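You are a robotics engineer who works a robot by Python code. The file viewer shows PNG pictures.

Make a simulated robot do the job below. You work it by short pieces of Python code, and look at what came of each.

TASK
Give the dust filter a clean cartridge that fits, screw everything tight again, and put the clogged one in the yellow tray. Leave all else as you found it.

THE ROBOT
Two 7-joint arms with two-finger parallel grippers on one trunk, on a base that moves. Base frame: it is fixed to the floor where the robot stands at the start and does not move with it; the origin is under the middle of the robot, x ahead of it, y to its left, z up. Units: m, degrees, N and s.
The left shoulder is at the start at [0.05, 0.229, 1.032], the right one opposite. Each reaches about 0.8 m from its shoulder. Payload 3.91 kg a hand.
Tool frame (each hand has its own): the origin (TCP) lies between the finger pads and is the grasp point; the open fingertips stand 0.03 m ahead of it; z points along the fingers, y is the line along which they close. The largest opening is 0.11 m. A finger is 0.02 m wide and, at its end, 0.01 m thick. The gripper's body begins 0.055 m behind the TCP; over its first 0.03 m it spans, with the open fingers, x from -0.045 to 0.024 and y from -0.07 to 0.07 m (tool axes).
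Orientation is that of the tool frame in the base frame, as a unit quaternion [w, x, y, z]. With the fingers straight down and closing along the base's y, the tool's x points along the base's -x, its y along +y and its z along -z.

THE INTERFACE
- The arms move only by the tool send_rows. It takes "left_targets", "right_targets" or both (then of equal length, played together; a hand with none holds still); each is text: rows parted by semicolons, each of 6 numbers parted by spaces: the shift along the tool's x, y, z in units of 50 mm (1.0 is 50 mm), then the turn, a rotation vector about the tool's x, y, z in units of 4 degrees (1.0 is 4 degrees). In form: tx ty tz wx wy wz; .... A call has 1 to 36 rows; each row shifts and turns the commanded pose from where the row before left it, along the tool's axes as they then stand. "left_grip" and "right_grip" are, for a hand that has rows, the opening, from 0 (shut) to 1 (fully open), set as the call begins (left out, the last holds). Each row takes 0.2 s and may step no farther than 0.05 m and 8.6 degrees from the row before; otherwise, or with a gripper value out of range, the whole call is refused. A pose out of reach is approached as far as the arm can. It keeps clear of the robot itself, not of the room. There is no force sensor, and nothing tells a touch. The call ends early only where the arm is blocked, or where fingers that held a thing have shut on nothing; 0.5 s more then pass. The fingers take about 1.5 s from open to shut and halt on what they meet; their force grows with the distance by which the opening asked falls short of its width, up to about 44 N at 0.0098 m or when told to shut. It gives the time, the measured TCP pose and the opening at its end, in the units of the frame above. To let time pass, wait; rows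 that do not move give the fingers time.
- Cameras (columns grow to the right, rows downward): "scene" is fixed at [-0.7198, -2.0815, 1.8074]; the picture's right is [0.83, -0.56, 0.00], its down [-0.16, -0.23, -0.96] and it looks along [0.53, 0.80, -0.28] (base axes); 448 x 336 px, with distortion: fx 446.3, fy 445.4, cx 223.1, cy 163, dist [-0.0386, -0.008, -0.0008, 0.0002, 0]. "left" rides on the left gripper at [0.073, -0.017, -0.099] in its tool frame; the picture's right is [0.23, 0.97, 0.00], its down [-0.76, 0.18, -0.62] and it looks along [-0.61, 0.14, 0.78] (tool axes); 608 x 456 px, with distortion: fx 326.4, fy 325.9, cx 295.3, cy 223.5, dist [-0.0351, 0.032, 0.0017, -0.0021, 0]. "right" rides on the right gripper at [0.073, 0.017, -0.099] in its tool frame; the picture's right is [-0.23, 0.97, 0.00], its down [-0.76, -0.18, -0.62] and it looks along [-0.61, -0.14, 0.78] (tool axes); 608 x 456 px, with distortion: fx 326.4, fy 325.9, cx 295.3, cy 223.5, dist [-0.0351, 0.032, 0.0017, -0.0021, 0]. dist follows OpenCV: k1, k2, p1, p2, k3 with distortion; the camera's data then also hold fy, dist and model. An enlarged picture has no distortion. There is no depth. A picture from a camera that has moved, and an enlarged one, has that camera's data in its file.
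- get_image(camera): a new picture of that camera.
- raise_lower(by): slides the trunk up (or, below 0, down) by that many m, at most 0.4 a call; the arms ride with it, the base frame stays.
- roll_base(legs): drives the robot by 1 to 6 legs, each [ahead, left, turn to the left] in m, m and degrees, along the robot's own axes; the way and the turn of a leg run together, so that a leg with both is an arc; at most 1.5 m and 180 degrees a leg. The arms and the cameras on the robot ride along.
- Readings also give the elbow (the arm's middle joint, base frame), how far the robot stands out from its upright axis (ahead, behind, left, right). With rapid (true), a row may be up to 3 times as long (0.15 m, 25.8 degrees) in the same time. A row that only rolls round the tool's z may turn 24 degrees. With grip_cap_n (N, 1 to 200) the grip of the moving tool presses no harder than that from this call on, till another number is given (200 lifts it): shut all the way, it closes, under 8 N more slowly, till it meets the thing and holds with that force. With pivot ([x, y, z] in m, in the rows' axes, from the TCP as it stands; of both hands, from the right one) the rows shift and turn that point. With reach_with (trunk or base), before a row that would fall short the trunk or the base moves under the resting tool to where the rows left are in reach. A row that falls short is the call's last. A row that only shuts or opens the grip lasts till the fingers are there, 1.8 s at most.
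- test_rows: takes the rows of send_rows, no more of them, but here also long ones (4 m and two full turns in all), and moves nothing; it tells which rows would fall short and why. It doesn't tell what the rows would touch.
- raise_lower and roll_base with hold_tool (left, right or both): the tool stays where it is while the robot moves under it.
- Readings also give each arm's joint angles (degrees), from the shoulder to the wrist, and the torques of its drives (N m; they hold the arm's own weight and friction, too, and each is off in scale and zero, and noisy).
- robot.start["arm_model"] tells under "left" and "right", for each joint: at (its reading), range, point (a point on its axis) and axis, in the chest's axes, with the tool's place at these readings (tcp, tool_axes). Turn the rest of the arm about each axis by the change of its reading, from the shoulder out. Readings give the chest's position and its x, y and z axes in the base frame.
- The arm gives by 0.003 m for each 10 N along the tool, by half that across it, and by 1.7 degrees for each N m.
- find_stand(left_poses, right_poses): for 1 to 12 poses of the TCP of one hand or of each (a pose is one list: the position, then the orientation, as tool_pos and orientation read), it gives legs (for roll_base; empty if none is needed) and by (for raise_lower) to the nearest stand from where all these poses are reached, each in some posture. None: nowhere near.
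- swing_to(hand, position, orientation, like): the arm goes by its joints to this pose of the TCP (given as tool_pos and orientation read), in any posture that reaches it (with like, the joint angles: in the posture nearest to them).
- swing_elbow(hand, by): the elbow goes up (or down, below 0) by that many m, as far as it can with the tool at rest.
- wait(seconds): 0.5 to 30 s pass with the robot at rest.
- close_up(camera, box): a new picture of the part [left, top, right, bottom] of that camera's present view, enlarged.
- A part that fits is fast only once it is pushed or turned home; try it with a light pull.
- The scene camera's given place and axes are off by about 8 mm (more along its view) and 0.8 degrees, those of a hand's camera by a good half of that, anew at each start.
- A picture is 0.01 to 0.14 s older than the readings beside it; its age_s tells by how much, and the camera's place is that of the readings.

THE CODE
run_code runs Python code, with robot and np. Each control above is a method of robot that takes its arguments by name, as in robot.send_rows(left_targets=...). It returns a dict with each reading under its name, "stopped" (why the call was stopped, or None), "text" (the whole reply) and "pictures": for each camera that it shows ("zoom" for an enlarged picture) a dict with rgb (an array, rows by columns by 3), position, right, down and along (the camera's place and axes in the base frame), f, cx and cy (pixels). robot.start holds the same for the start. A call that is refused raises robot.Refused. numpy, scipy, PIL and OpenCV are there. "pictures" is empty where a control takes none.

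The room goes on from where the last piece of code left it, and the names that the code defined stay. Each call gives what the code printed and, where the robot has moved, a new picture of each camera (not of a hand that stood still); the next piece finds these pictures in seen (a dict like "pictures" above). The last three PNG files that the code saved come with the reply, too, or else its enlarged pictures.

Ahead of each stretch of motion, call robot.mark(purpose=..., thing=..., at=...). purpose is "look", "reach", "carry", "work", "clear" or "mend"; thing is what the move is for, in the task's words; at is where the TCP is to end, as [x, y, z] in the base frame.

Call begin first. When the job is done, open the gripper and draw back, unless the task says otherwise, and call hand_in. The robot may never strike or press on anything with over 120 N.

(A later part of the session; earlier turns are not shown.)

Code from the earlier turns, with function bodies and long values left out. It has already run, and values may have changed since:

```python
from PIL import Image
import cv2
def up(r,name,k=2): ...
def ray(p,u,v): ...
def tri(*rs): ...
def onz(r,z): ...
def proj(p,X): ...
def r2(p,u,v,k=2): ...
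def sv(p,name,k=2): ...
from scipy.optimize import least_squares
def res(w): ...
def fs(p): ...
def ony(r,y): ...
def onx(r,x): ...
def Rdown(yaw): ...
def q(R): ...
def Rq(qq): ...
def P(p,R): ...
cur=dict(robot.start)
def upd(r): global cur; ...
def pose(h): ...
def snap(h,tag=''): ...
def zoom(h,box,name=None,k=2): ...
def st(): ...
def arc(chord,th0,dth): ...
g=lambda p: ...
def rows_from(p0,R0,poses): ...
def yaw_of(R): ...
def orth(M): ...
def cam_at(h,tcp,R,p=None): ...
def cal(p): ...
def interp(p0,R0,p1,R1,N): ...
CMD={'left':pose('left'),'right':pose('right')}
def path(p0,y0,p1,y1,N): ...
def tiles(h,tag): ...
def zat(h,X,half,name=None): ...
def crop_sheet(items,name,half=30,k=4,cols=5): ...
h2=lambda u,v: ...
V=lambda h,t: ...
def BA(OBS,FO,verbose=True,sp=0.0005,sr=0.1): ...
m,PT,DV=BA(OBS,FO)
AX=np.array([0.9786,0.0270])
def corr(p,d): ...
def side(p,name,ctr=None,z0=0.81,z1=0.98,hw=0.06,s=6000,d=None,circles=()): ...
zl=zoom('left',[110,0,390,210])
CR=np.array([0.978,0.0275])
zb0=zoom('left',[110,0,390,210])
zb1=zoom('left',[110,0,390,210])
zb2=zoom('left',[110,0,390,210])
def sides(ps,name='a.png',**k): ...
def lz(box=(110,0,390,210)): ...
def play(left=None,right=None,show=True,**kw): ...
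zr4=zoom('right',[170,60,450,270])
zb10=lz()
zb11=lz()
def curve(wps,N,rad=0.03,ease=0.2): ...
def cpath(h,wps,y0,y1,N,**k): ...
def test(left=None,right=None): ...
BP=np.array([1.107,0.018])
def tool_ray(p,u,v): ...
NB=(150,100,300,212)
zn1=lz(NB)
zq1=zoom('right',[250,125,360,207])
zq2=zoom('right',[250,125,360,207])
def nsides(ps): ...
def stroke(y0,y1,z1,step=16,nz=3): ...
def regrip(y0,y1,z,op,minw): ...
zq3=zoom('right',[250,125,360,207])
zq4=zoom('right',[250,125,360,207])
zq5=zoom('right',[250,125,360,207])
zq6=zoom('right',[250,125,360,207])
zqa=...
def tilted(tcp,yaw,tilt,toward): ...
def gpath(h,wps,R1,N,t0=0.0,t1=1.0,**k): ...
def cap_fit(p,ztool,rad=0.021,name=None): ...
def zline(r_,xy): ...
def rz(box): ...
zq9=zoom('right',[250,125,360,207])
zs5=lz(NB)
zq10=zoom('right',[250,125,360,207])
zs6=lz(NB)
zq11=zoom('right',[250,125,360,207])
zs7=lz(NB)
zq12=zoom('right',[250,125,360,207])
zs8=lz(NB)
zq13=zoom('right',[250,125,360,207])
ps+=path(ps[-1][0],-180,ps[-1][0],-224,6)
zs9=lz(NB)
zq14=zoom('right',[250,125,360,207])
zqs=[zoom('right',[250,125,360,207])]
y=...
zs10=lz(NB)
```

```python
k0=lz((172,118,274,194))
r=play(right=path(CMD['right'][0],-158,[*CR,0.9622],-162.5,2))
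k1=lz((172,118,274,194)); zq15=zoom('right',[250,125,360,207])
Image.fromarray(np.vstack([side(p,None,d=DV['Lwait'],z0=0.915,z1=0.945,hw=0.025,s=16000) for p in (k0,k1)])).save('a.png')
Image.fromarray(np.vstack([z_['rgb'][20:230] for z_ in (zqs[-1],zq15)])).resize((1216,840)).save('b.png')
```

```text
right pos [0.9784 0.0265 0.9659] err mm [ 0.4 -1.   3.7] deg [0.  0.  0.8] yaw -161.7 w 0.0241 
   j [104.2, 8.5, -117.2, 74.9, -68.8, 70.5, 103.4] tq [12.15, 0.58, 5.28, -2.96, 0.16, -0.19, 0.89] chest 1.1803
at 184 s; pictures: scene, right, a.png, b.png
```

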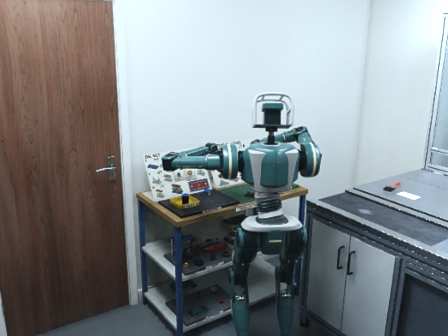

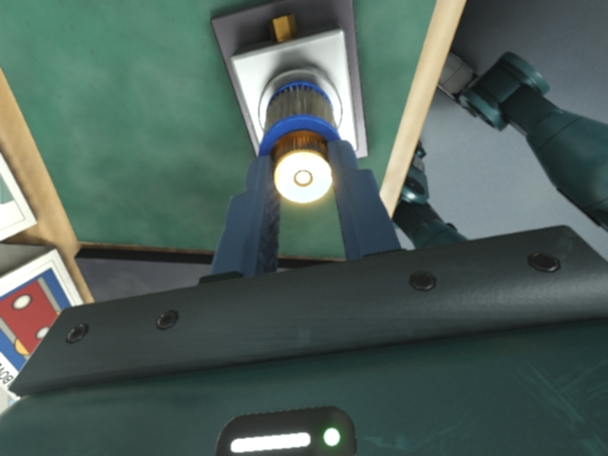

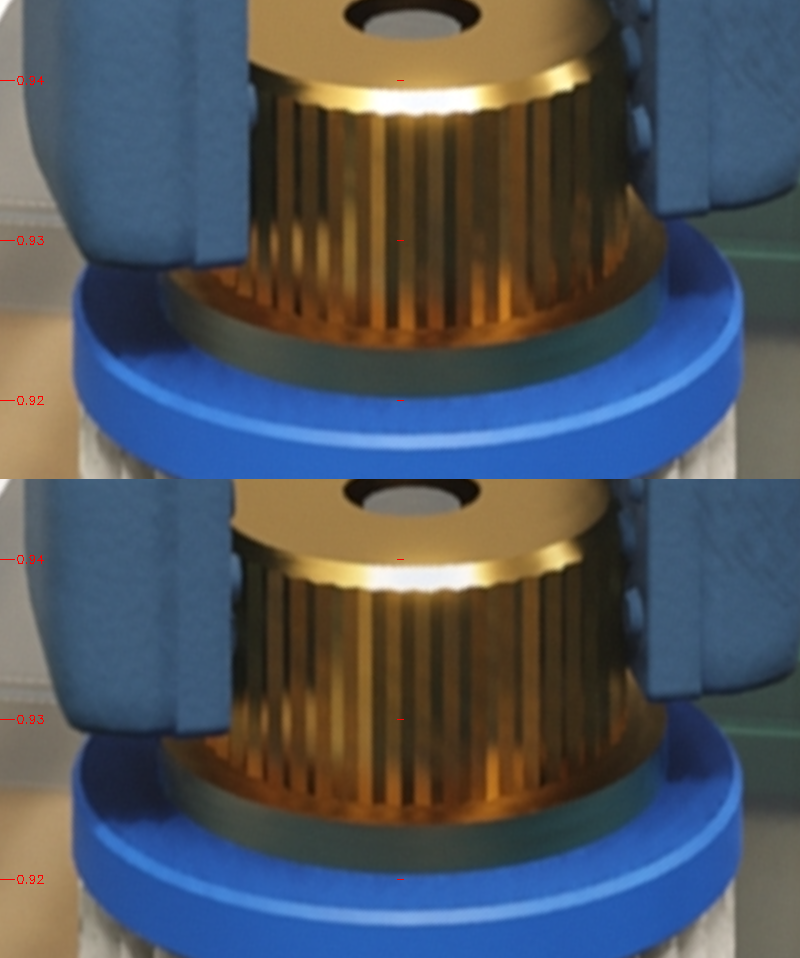

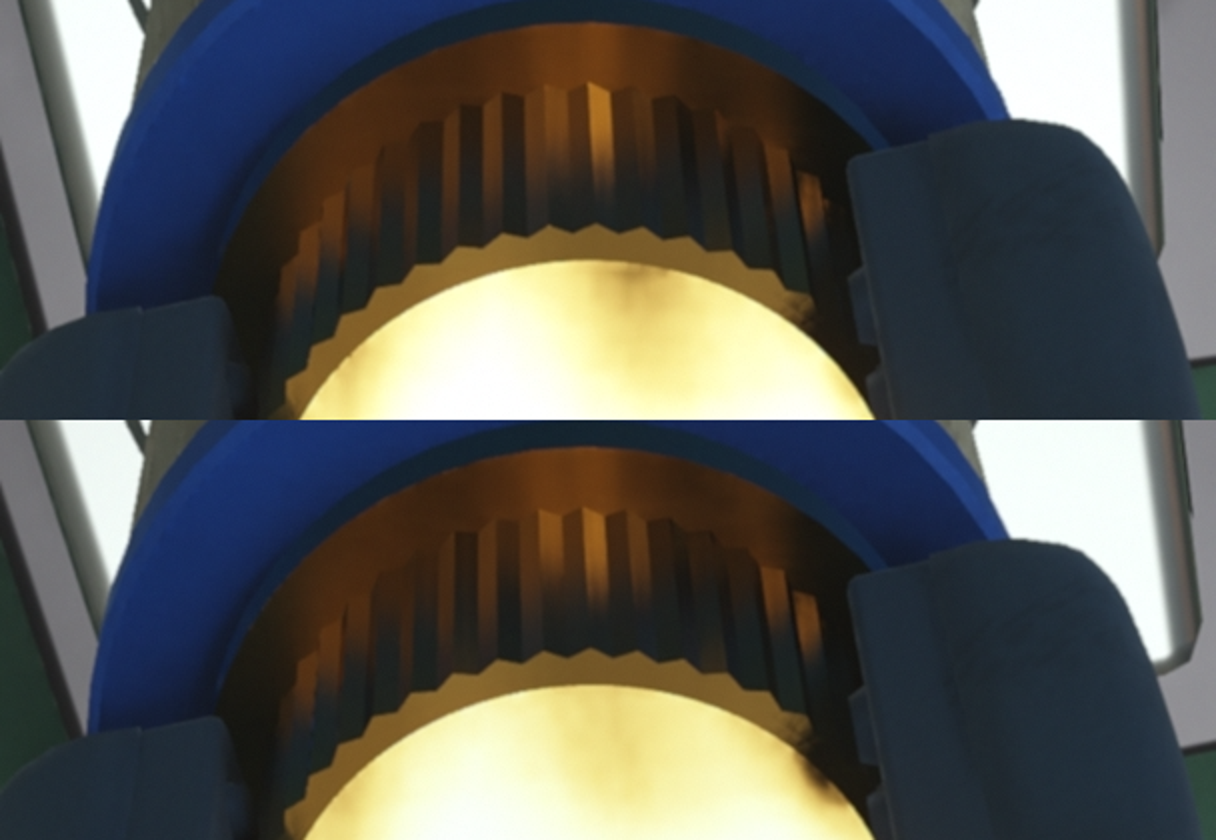

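```python
from scipy.ndimage import map_coordinates, gaussian_filter
def edge_pts(img,c,r0,r1,angs,sign,asp=0.87):
    out=[]
    for a in angs:
        rr=np.arange(r0,r1,0.1); u=c[0]+rr*np.cos(a); v=c[1]+asp*rr*np.sin(a)
        pr=map_coordinates(img,[v,u],order=3,prefilter=False); g_=np.gradient(pr)*sign; i=np.argmax(g_)
        lo,hi=max(0,i-15),i+16; w_=np.clip(g_[lo:hi],0,None)**2
        out.append([(u[lo:hi]*w_).sum()/w_.sum(),(v[lo:hi]*w_).sum()/w_.sum()])
    return np.array(out)
def depth(p):
    im=p['rgb'].astype(float); Rr=gaussian_filter(im[...,0],0.7); Bb=gaussian_filter(im[...,2],0.7)
    col=Rr[300:380,290:298].mean(1); vb=300+np.argmax(np.gradient(col))
    c=np.array([294,vb-47.])
    H=edge_pts(Rr,c,49,60,np.radians(np.arange(-20,201,5)),1)
    col=Bb[vb-60:vb-8,288:298].mean(1); vs=vb-60+np.argmin(np.gradient(col))
    St=edge_pts(Bb,[293.5,vs-33.],33,43,np.radians(np.arange(20,161,4)),-1)
    rh=[tool_ray(p,*x) for x in H]; rs=[tool_ray(p,*x) for x in St]
    s=least_squares(lambda x:[1e3*(np.linalg.norm(onz(r_,x[1])[:2]-[0,x[0]])-x[2]) for r_ in rh],[0,0.019,0.0042],loss='soft_l1',f_scale=0.03,x_scale=1e-3).x
    t=least_squares(lambda x:[1e3*(np.linalg.norm(onz(r_,s[1]+x[0])[:2]-[0,s[0]])-0.003) for r_ in rs],[0.002],loss='soft_l1',f_scale=0.03,x_scale=1e-3).x
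    return t[0]*1000
a_=[0,308,308,642,642,976,976]; d_=[depth(p) for p in (zq1,zq2,zq3,zq4,zq5,zq6,zqa)]
b_=[0,334,334,668,668,1002]; e_=[depth(p) for p in (zq9,zq10,zq11,zq12,zq13,zq14)]
print(np.round(d_,3),np.round(e_,3))
k=1.25/360
print(np.round(np.array(d_)/k-a_,0),np.round(np.array(e_)/k+b_,0))
```

```text
[0.991 2.049 2.019 3.185 3.168 4.324 4.311] [4.648 3.497 3.546 2.354 2.373 1.212]
[285. 282. 274. 275. 270. 269. 266.] [1339. 1341. 1355. 1346. 1352. 1351.]
at 184 s; pictures: none, as the robot has not moved
```

```python
robot.mark(purpose="clear",thing="cartridge nut",at=[0.978,0.0275,0.9622])
r=play(right=[CMD['right']],right_grip=0.72)
k2=lz((172,118,274,194))
Image.fromarray(np.vstack([side(p,None,d=DV['Lwait'],z0=0.915,z1=0.95,hw=0.025,s=12000) for p in (k1,k2)])).save('a.png')
ps=cpath('right',[[*CR,1.0],[*BP,1.0],[*BP,0.9025]],-162.5,-35,18,rad=0.03)
assert test(right=ps)
robot.mark(purpose="reach",thing="dust filter bowl",at=[1.107,0.018,0.9025])
r=play(right=ps)
zr5=zoom('right',[170,60,450,270])
Image.fromarray(np.hstack([zr4['rgb'],zr5['rgb']])).save('b.png')
```

```text
right pos [0.9787 0.0269 0.9635] err mm [ 0.7 -0.6  1.3] deg [ 0.    0.   -0.36] yaw -162.9 w 0.0796 
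   j [104.2, 8.4, -117.2, 74.7, -68.6, 70.6, 104.4] tq [12.2, -0.13, 5.35, -2.6, -0.04, -0.01, 0.12] chest 1.1803
every row is in reach
right pos [1.1065 0.0177 0.9041] err mm [-0.5 -0.3  1.6] deg [-0.14 -0.07  0.09] yaw -34.9 w 0.0796 
   j [91.7, 21.3, -110.6, 67.0, -80.3, 72.5, -38.8] tq [12.4, 0.2, 5.63, -1.84, -0.06, -0.03, 0.15] chest 1.1803
at 189 s; pictures: scene, right, a.png, b.png
```

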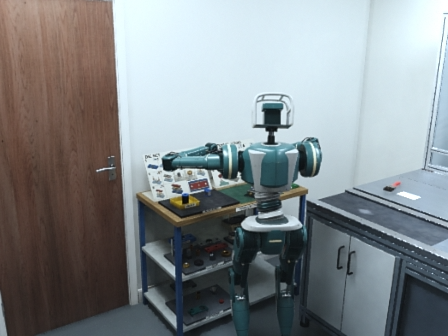

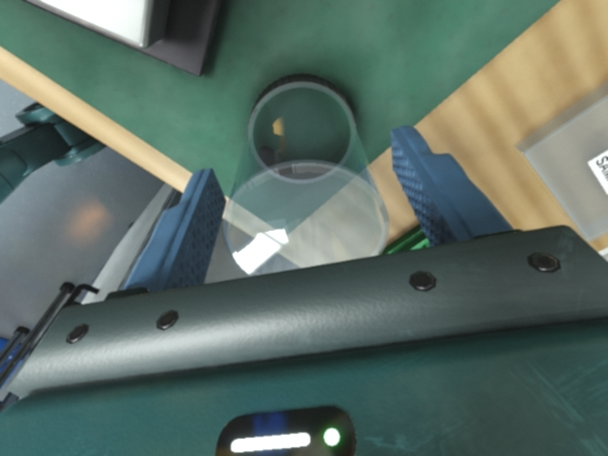

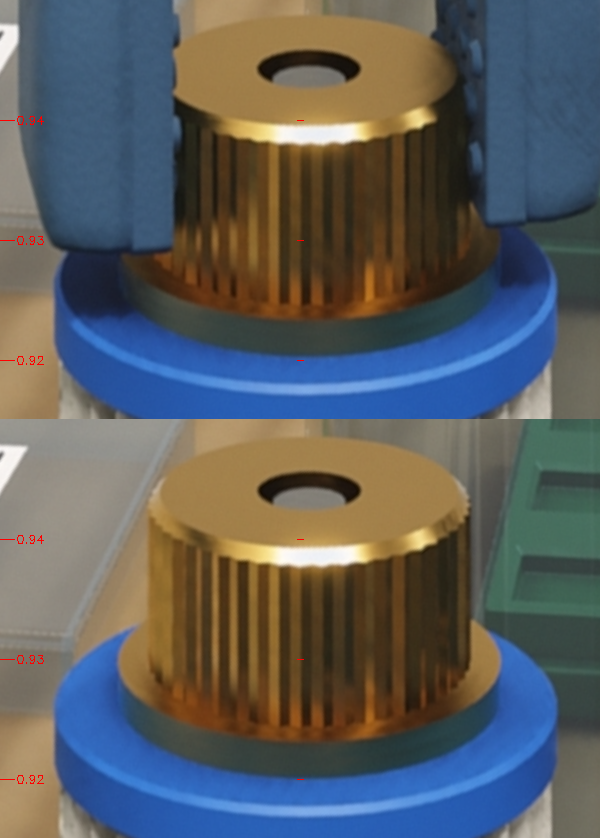

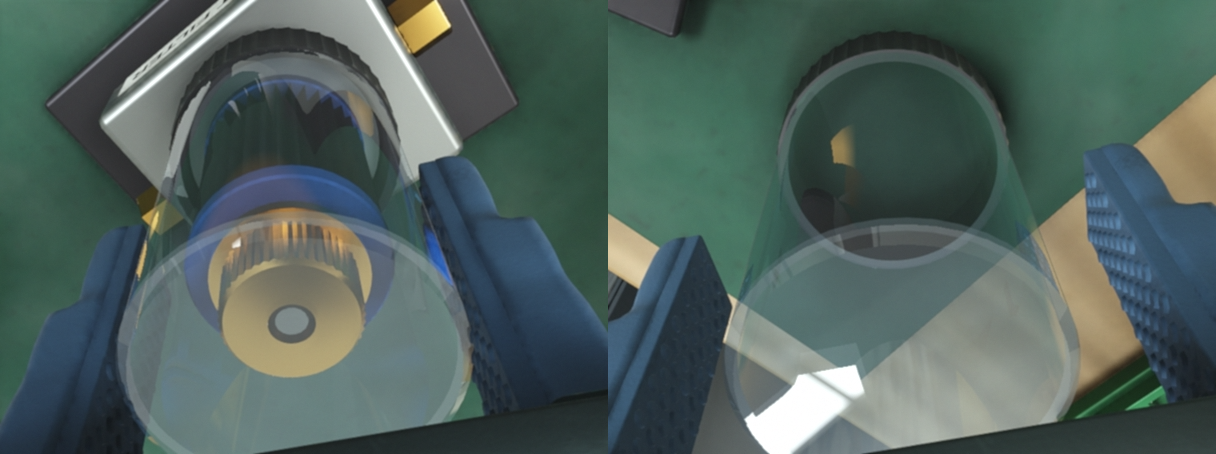

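```python
r=play(right=[CMD['right']],right_grip=0.0)
assert 0.054<cur['right_width']<0.059
ps=curve([CMD['right'][0],[*BP,1.065],[*CR,1.065],[*CR,0.955]],26,rad=0.026,ease=0.3)
ps=[(p,Rdown(-35+145*min(1,(i+1)/19))) for i,p in enumerate(ps)]
assert test(right=ps)
robot.mark(purpose="carry",thing="dust filter bowl",at=[0.978,0.0275,0.940])
r=play(right=ps)
zb12=lz(); sides([zb11,zb12],z0=0.82,hw=0.04,s=6000)
zr6=zoom('right',[170,60,450,270])
Image.fromarray(np.hstack([zr4['rgb'],zr6['rgb']])).save('b.png')
```

```text
right pos [1.107  0.0172 0.9041] err mm [ 0.  -0.8  1.6] deg [-0.18  0.18 -0.17] yaw -35.2 w 0.0568 
   j [91.7, 21.4, -110.6, 67.1, -80.3, 72.5, -38.5] tq [12.54, -0.11, 5.57, -2.19, -0.04, -0.05, 0.1] chest 1.1803
every row is in reach
right pos [0.9789 0.0257 0.9564] err mm [ 0.9 -1.8  1.4] deg [-0.25  0.04 -0.37] yaw 109.6 w 0.0568 
   j [93.3, 11.7, -101.5, 74.3, -83.7, 80.6, -165.6] tq [12.03, 0.07, 6.48, -1.51, -0.04, -0.04, 0.11] chest 1.1804
at 196 s; pictures: scene, right, a.png, b.png
```

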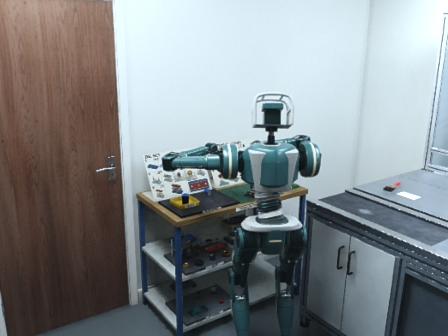

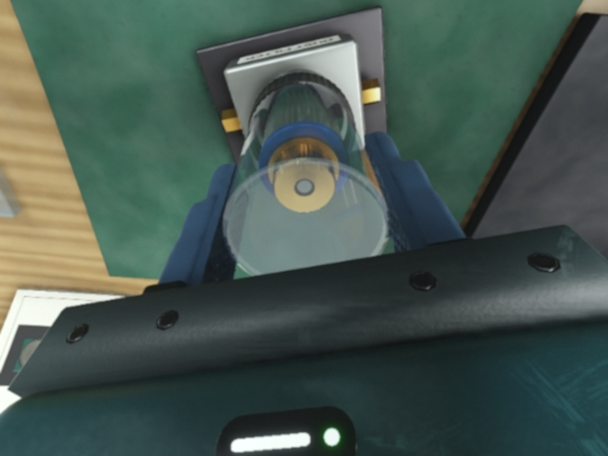

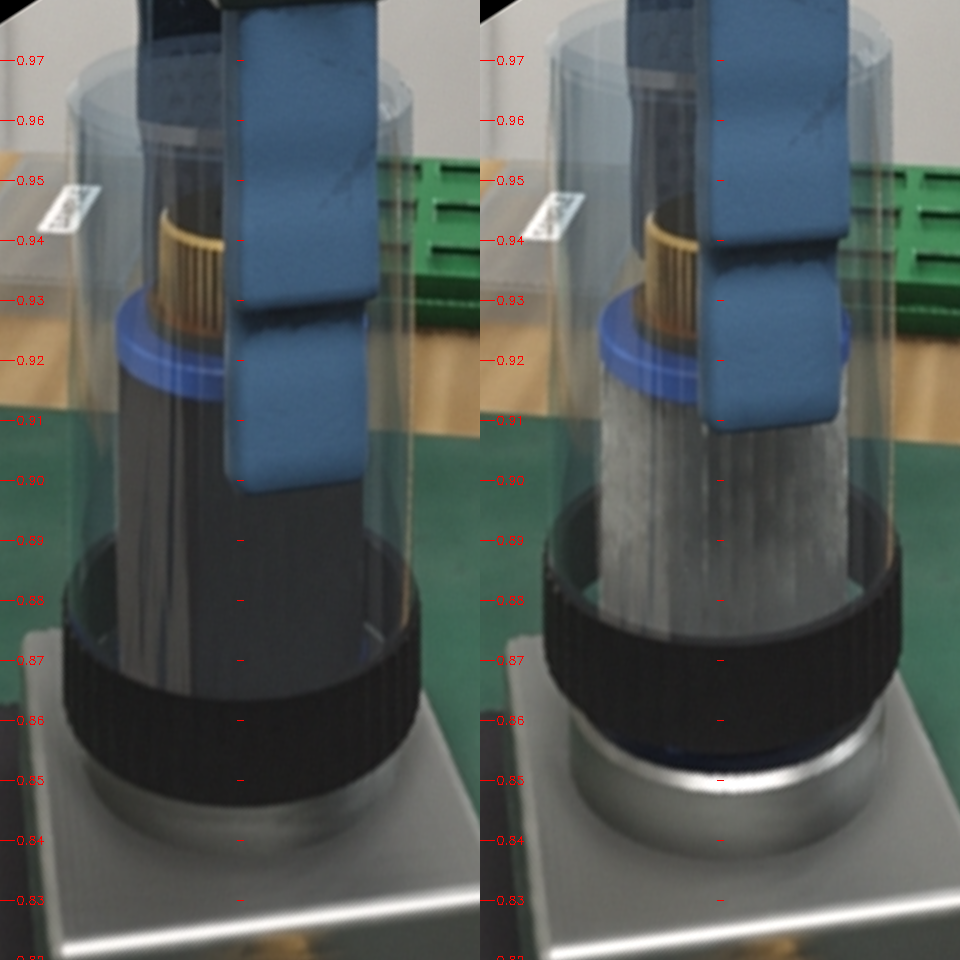

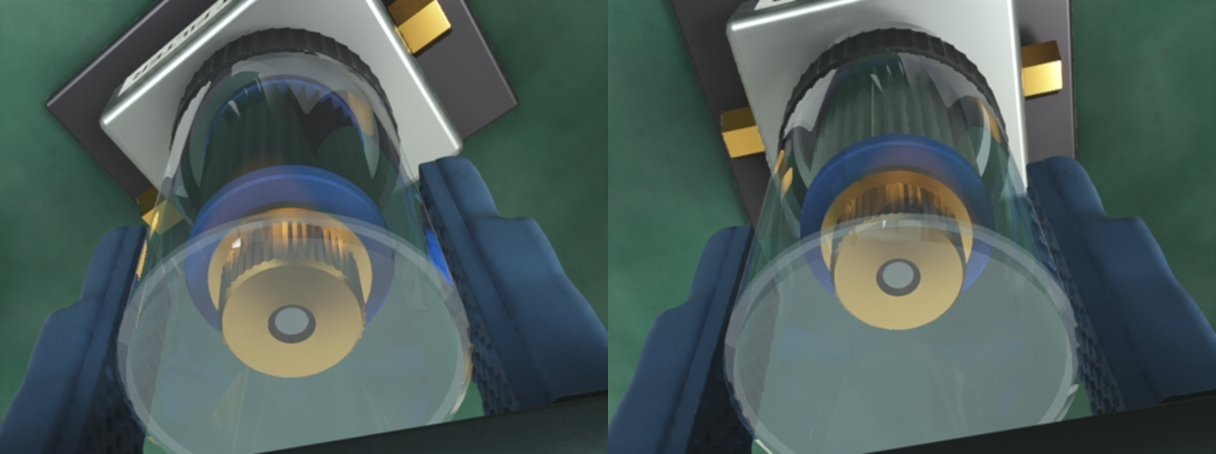

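```python
CR2=CR+[0,-0.0004]
ps=[(np.array([*CR2,z]),Rdown(110)) for z in (0.953,0.951,0.949,0.947,0.945,0.943,0.941,0.9395)]
r=play(right=ps)
zb13=lz(); sides([zb1,zb10,zb13],z0=0.82,hw=0.04,s=6000)
```

```text
right pos [0.9783 0.026  0.9428] err mm [ 0.3 -1.1  3.3] deg [ 0.03 -0.16 -0.21] yaw 109.8 w 0.0568 
   j [92.1, 11.7, -102.3, 74.4, -84.9, 79.2, -165.3] tq [10.21, -0.18, 5.55, -1.81, 0.07, -0.35, 0.1] chest 1.1805
at 197 s; pictures: scene, right, a.png
```

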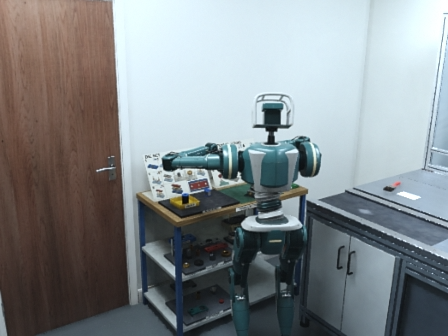

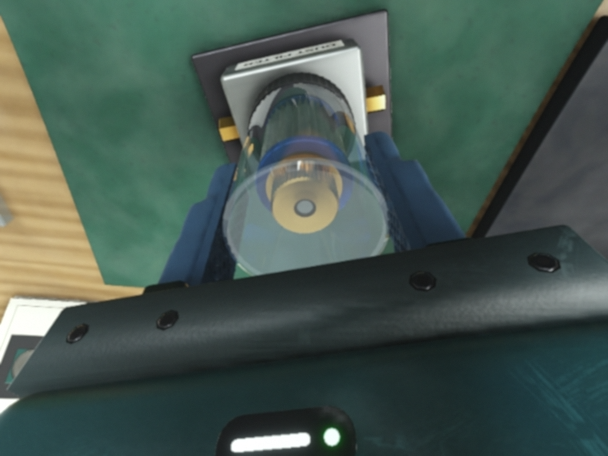

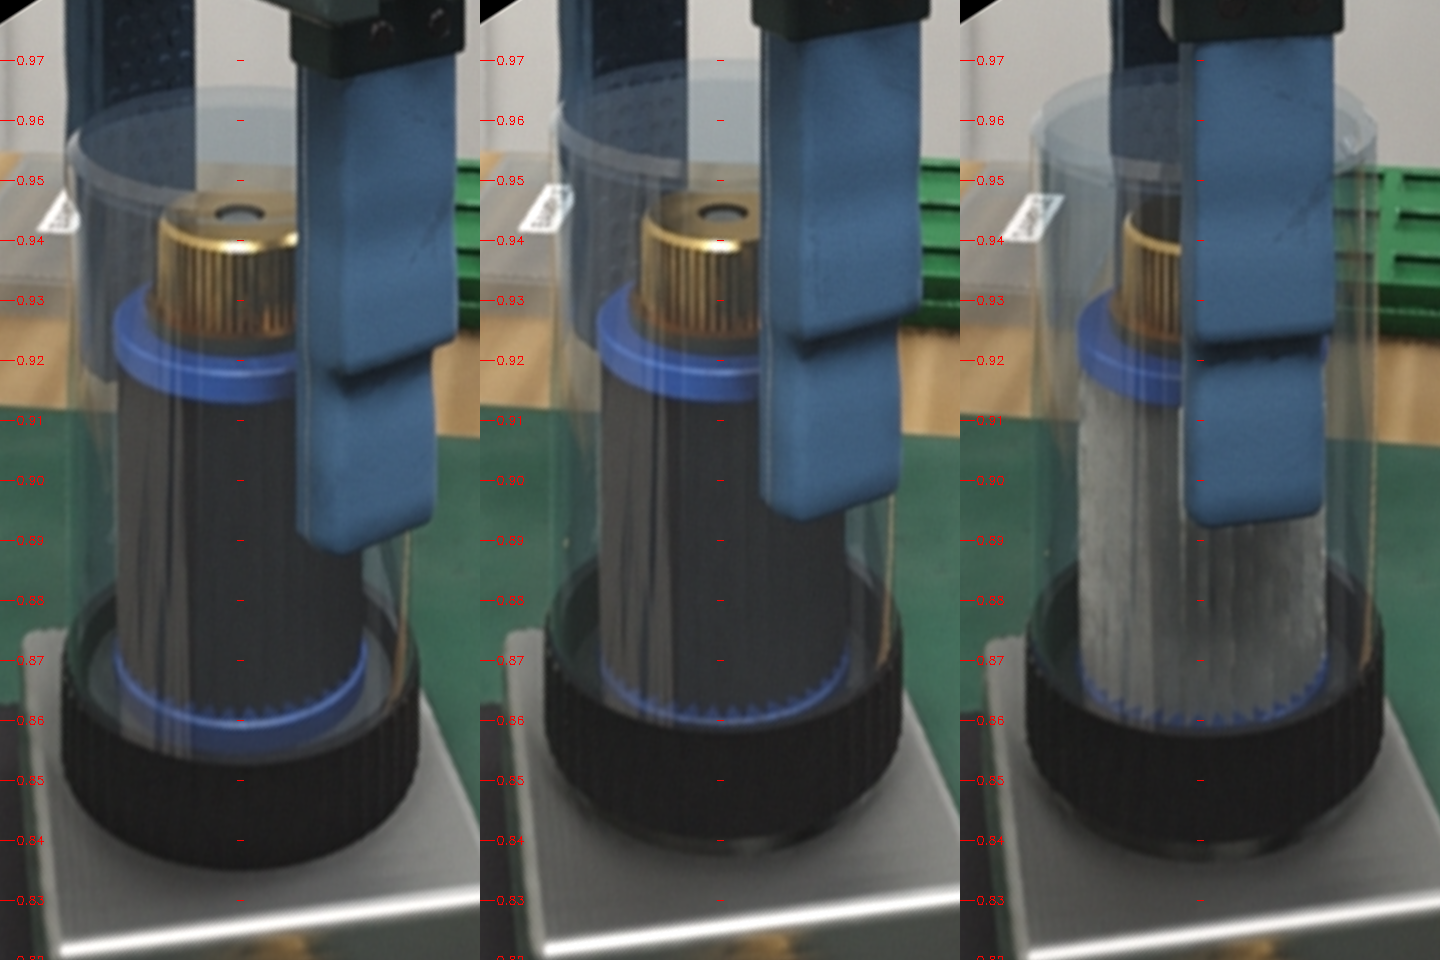

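```python
CR=CR2
robot.mark(purpose="work",thing="dust filter bowl",at=[0.978,0.0271,0.936])
r=play(right=stroke(110,-224,0.9378,step=14))
zb14=lz(); sides([zb1,zb13,zb14],z0=0.82,hw=0.04,s=6000)
```

```text
right pos [0.9788 0.0265 0.9418] err mm [ 0.8 -0.6  4. ] deg [ 0.06 -0.15  0.06] yaw 136.1 w 0.0568 
   j [101.7, 8.1, -118.2, 74.4, -70.5, 68.4, 166.0] tq [10.21, -0.29, 3.93, -2.88, -0.04, -0.29, 0.17] chest 1.1817
at 203 s; pictures: scene, right, a.png
```

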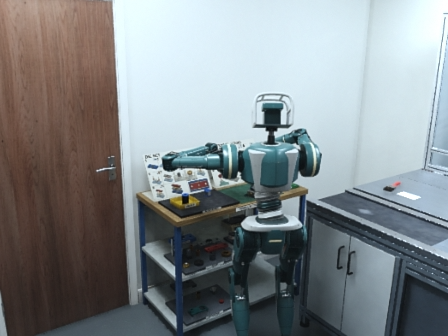

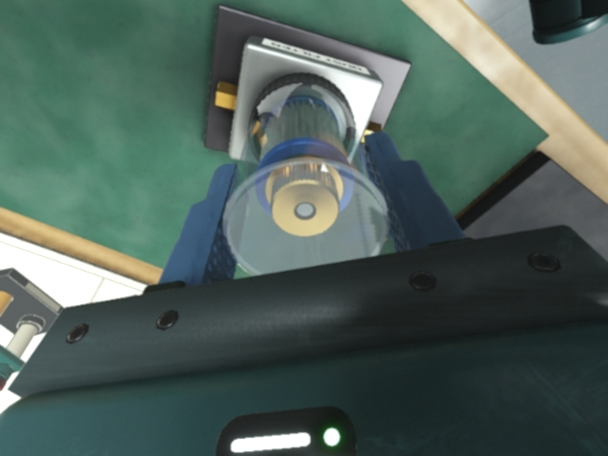

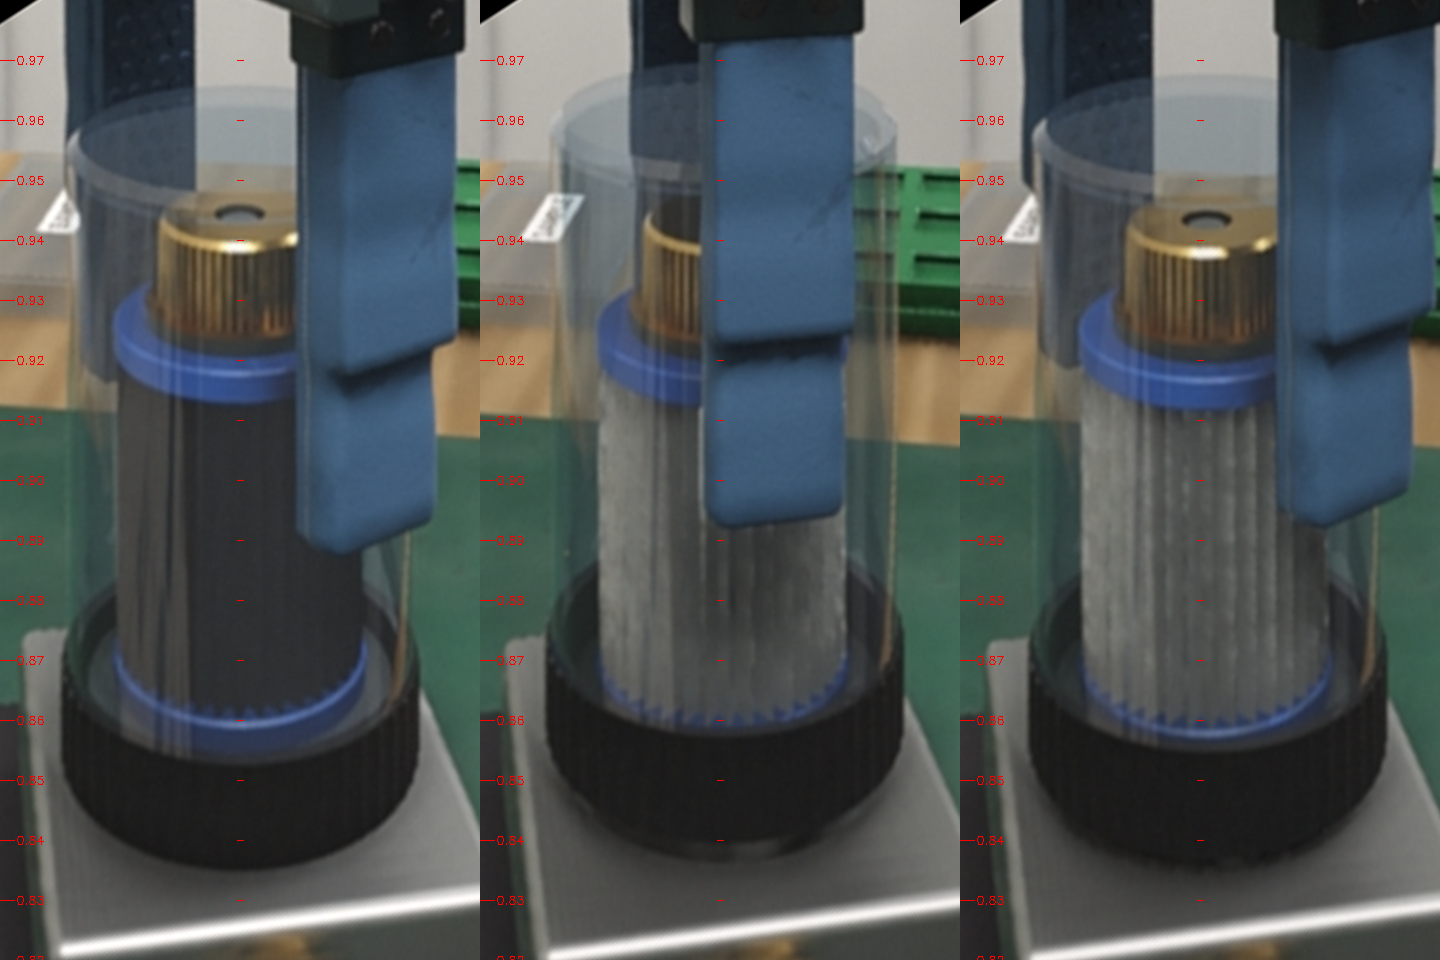

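```python
regrip(-224,111,0.9385,0.68,0.066)
r=play(right=stroke(111,-219,0.9360))
zb15=lz()
assert cur['right_joint torques'][6]<0.4
regrip(-219,111,0.9365,0.68,0.066)
zk=[zoom('right',[240,60,360,150])]
ps=stroke(111,-85,0.9345); ps+=path(ps[-1][0],-85,ps[-1][0],-109,3)
r=play(right=ps); zk.append(zoom('right',[240,60,360,150]))
zb16=lz(); sides([zb1,zb15,zb16],z0=0.82,hw=0.04,s=6000)
```

```text
right pos [0.9783 0.0258 0.9405] err mm [ 0.3 -1.3  2. ] deg [ 0.06 -0.15 -0.05] yaw 136.0 w 0.0746 
   j [101.7, 8.0, -118.3, 74.5, -70.6, 68.3, 166.2] tq [12.19, 0.45, 5.63, -2.61, 0.01, 0.07, 0.12] chest 1.1816
right pos [0.9784 0.0261 0.94  ] err mm [ 0.4 -1.   1.5] deg [-0.25  0.04 -0.06] yaw 110.9 w 0.0746 
   j [91.3, 11.6, -102.0, 74.0, -85.4, 79.2, -166.8] tq [11.64, -0.63, 6.63, -1.85, 0.07, 0.09, 0.07] chest 1.1839
right pos [0.9781 0.026  0.9406] err mm [ 0.1 -1.1  2.1] deg [-0.32 -0.06 -0.22] yaw 110.8 w 0.0565 
   j [91.3, 11.5, -102.0, 74.0, -85.3, 79.3, -166.6] tq [12.0, -0.26, 5.97, -1.6, -0.06, 0.0, 0.11] chest 1.1839
right pos [0.9779 0.0264 0.9377] err mm [-0.1 -0.7  1.7] deg [-0.15 -0.07 -0.62] yaw 140.4 w 0.0565 
   j [100.3, 8.3, -116.7, 73.9, -72.0, 69.5, 161.8] tq [11.21, -0.26, 4.07, -2.17, 0.0, -0.04, 0.18] chest 1.1834
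right pos [0.9778 0.0263 0.9374] err mm [-0.2 -0.8  0.9] deg [-0.15 -0.07 -0.62] yaw 140.4 w 0.0743 
   j [100.4, 8.3, -116.7, 74.0, -72.1, 69.5, 161.9] tq [12.17, 0.5, 5.67, -2.48, 0.01, 0.08, 0.11] chest 1.1834
right pos [0.9775 0.026  0.9374] err mm [-0.5 -1.1  0.9] deg [ 0.    0.   -0.22] yaw 110.8 w 0.0743 
   j [91.1, 11.8, -101.7, 74.4, -85.9, 79.2, -166.3] tq [11.83, -0.09, 6.4, -1.51, 0.0, -0.04, 0.05] chest 1.1818
right pos [0.9779 0.0261 0.9373] err mm [-0.1 -1.   0.8] deg [ 0.    0.   -0.22] yaw 110.8 w 0.0571 
   j [91.1, 11.8, -101.7, 74.4, -85.9, 79.2, -166.3] tq [11.84, -0.39, 6.36, -1.69, 0.01, -0.02, 0.11] chest 1.1818
right pos [0.9783 0.0274 0.9372] err mm [0.3 0.3 2.7] deg [-0.16  0.03 -0.47] yaw -109.5 w 0.0571 
   j [95.5, 10.3, -108.9, 74.0, -79.5, 74.4, 53.1] tq [10.46, -0.34, 4.38, -1.9, 0.28, 0.4, 0.37] chest 1.1819
at 223 s; pictures: scene, right, a.png
```

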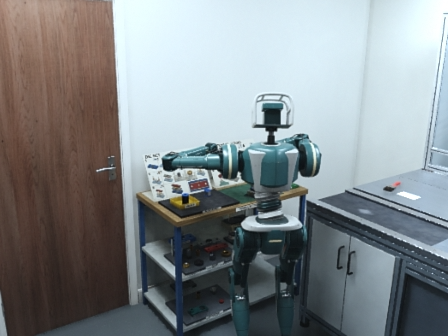

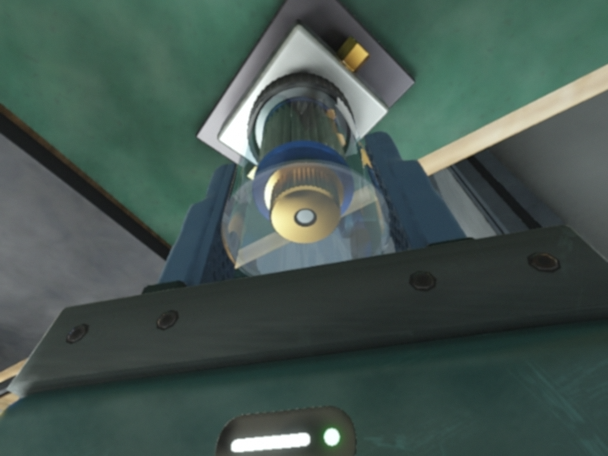

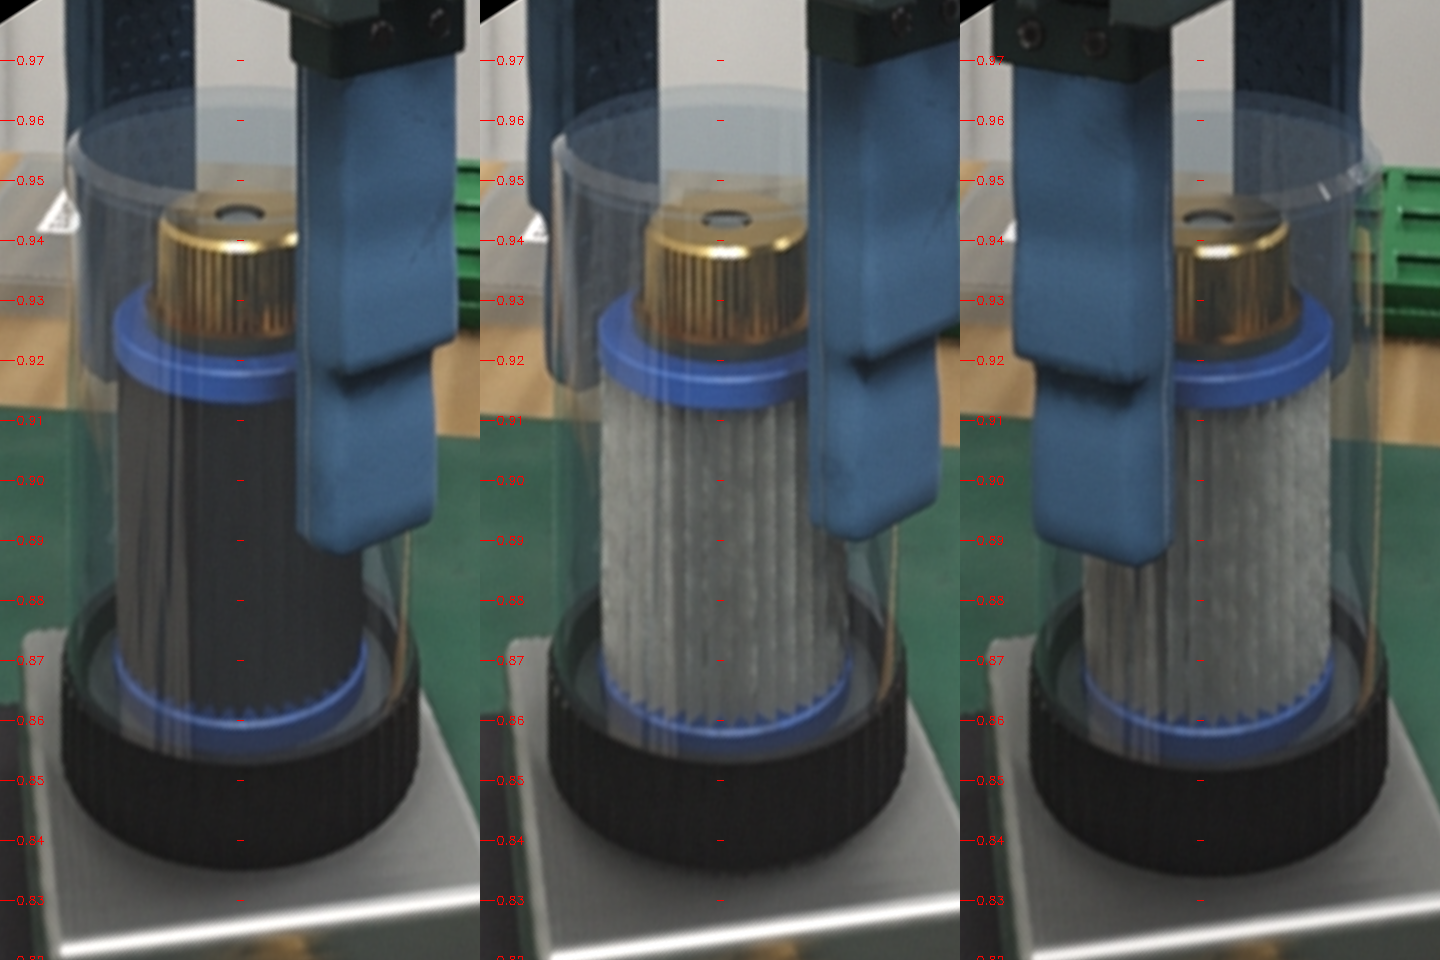

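```python
y=-109
for d in (22,8,6,6):
    r=play(right=path(CMD['right'][0],y,[*CR,0.9348],y-d,max(2,int(np.ceil(d/6))))); y-=d
    zk.append(zoom('right',[240,60,360,150]))
    if cur['right_joint torques'][6]>0.9: break
print(y)
zb17=lz(); sides([zb1,zb17],z0=0.79,hw=0.06,s=5000)
Image.fromarray(np.vstack([z_['rgb'][40:220] for z_ in zk])).save('b.png')
```

```text
right pos [0.9773 0.0252 0.9355] err mm [-0.7 -1.9  0.7] deg [0.   0.   1.31] yaw -129.7 w 0.0572 
   j [96.7, 10.0, -111.1, 74.3, -77.8, 72.8, 73.2] tq [10.85, 0.29, 5.27, -2.77, 0.46, 0.23, 1.12] chest 1.1813
-131
at 224 s; pictures: scene, right, a.png, b.png
```

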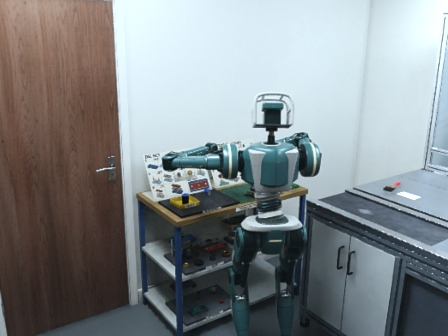

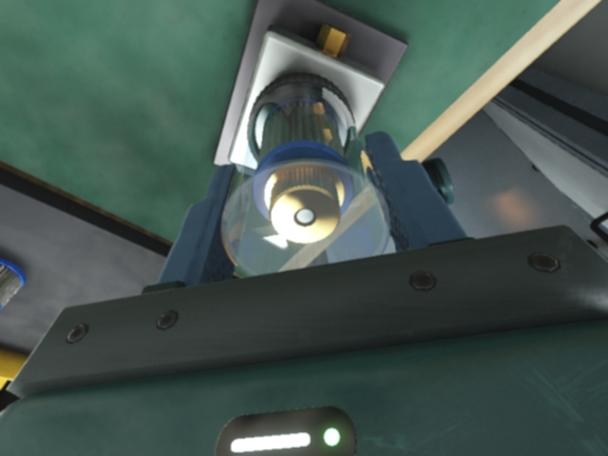

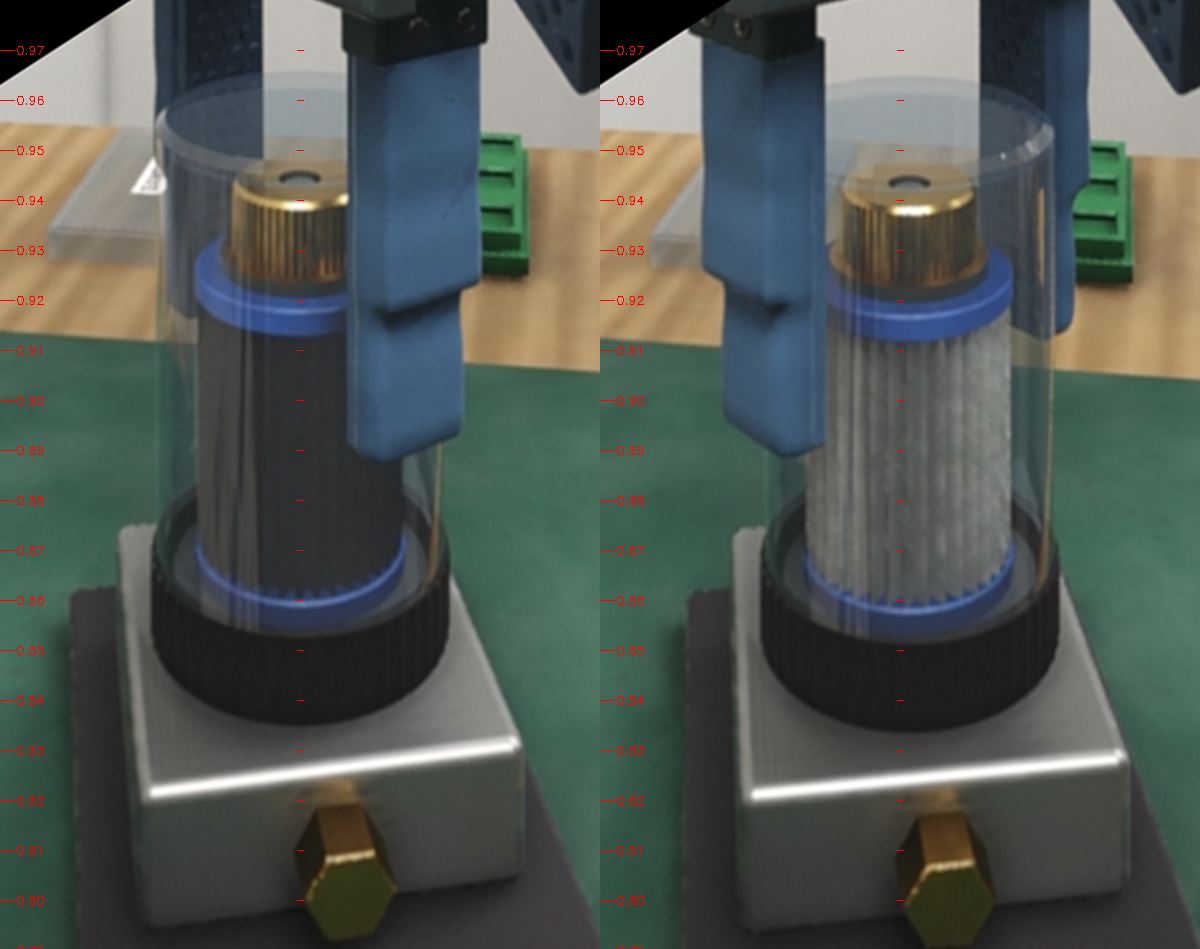

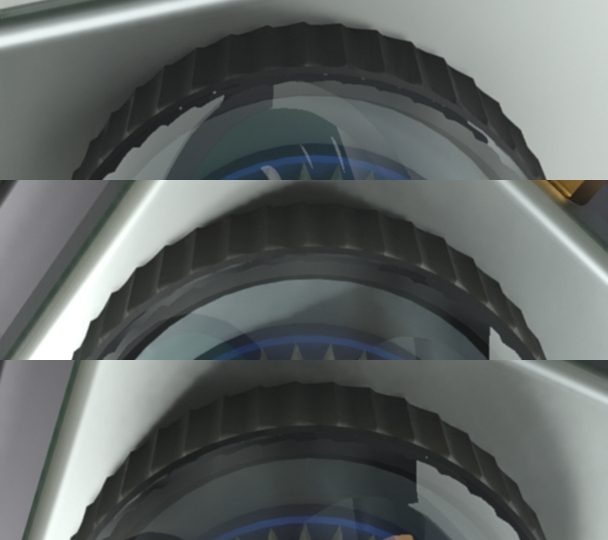

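```python
def top(p,z,hw=0.08,s=4000):
    c=corr(p,DV['Lwait']);W=int(2*hw*s);U,Vv=np.meshgrid(np.arange(W),np.arange(W))
    X=np.stack([AX[0]+U.ravel()/s-hw,AX[1]-Vv.ravel()/s+hw,np.full(W*W,z)],1)
    uv=proj(c,X).astype(np.float32).reshape(W,W,2); return cv2.remap(p['rgb'],uv[...,0],uv[...,1],cv2.INTER_CUBIC)
def blockang(p):
    a=top(p,0.854); m_=(a.min(2)>215); m_[:,235:]=0; m_[:,:100]=0; m_[:200]=0; m_[540:]=0
    v,u=np.nonzero(m_); k=np.polyfit(v,u,1); return round(np.degrees(np.arctan(k[0])),2),round(np.polyval(k,370)/4,2),len(u)
for n,p in dict(zb0=zb0,zb2=zb2,zb11=zb11,zb12=zb12,zb15=zb15,zb16=zb16,zb17=zb17).items(): print(n,blockang(p))
Image.fromarray(np.hstack([top(p,0.854) for p in (zb16,zb17)])).save('a.png')
```

```text
zb0 (np.float64(17.78), np.float64(44.91), 1193)
zb2 (np.float64(17.95), np.float64(44.61), 1844)
zb11 (np.float64(17.94), np.float64(44.98), 1663)
zb12 (np.float64(18.28), np.float64(44.06), 1779)
zb15 (np.float64(18.39), np.float64(43.24), 2022)
zb16 (np.float64(18.2), np.float64(43.23), 1376)
zb17 (np.float64(15.48), np.float64(42.94), 1921)
at 224 s; pictures: a.png
```

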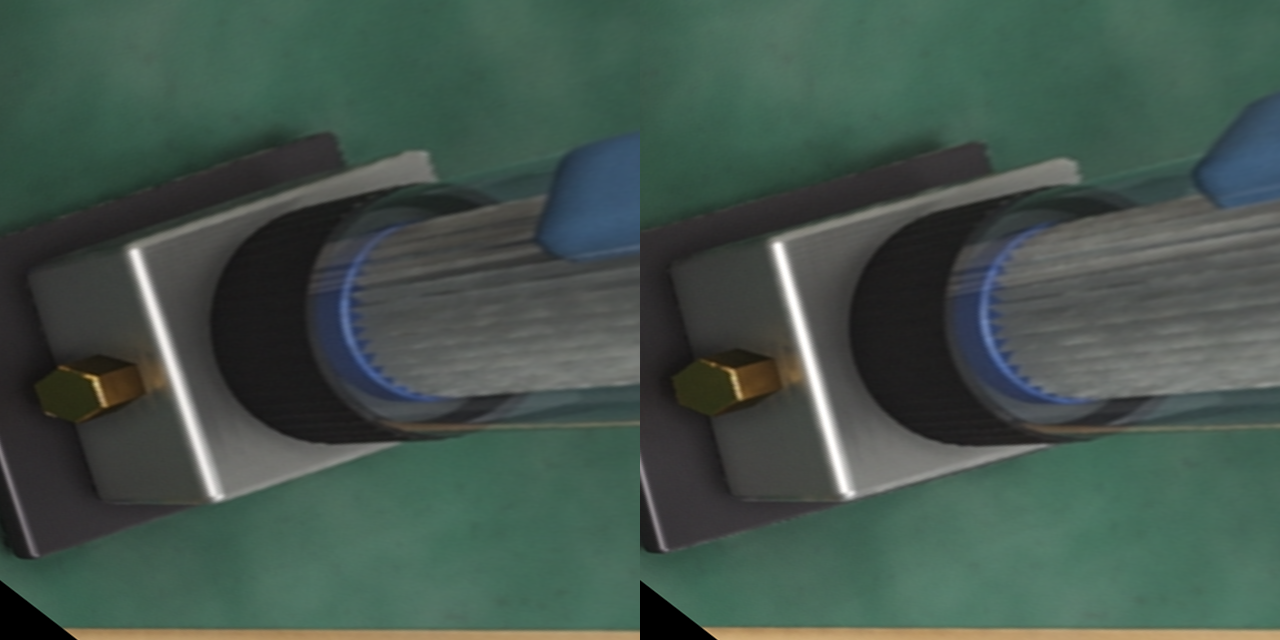

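```python
robot.mark(purpose="clear",thing="dust filter bowl",at=[1.04,-0.08,1.11])
r=play(right=[CMD['right']],right_grip=1.0)
ps=cpath('right',[[*CR,1.05],[1.04,-0.08,1.11]],-131,-131,12,rad=0.04,ease=0.3)
assert test(right=ps)
r=play(right=ps)
zb18=lz(); sides([zl,zb18],z0=0.78,hw=0.07,s=4500); print(blockang(zb18))
zE2=zoom('scene',[130,120,330,336],'b.png')
zt4=zoom('scene',[165,170,229,218],'c.png')
```

```text
right pos [0.9774 0.0251 0.9353] err mm [-0.6 -2.   0.5] deg [ 0.1   0.05 -0.48] yaw -131.5 w 0.1097 
   j [96.8, 10.1, -111.2, 74.4, -77.7, 72.7, 75.0] tq [12.08, -0.21, 6.05, -2.37, -0.04, -0.03, 0.09] chest 1.1813
every row is in reach
right pos [ 1.0396 -0.0816  1.1123] err mm [-0.4 -1.6  2.3] deg [ 0.1   0.05 -0.48] yaw -131.5 w 0.1097 
   j [117.5, 33.4, -103.8, 99.1, -67.3, 88.4, 76.4] tq [9.48, -1.05, 6.36, -3.32, 0.01, 0.06, 0.06] chest 1.1806
(np.float64(15.29), np.float64(42.85), 1623)
at 228 s; pictures: scene, right, a.png, b.png, c.png
```

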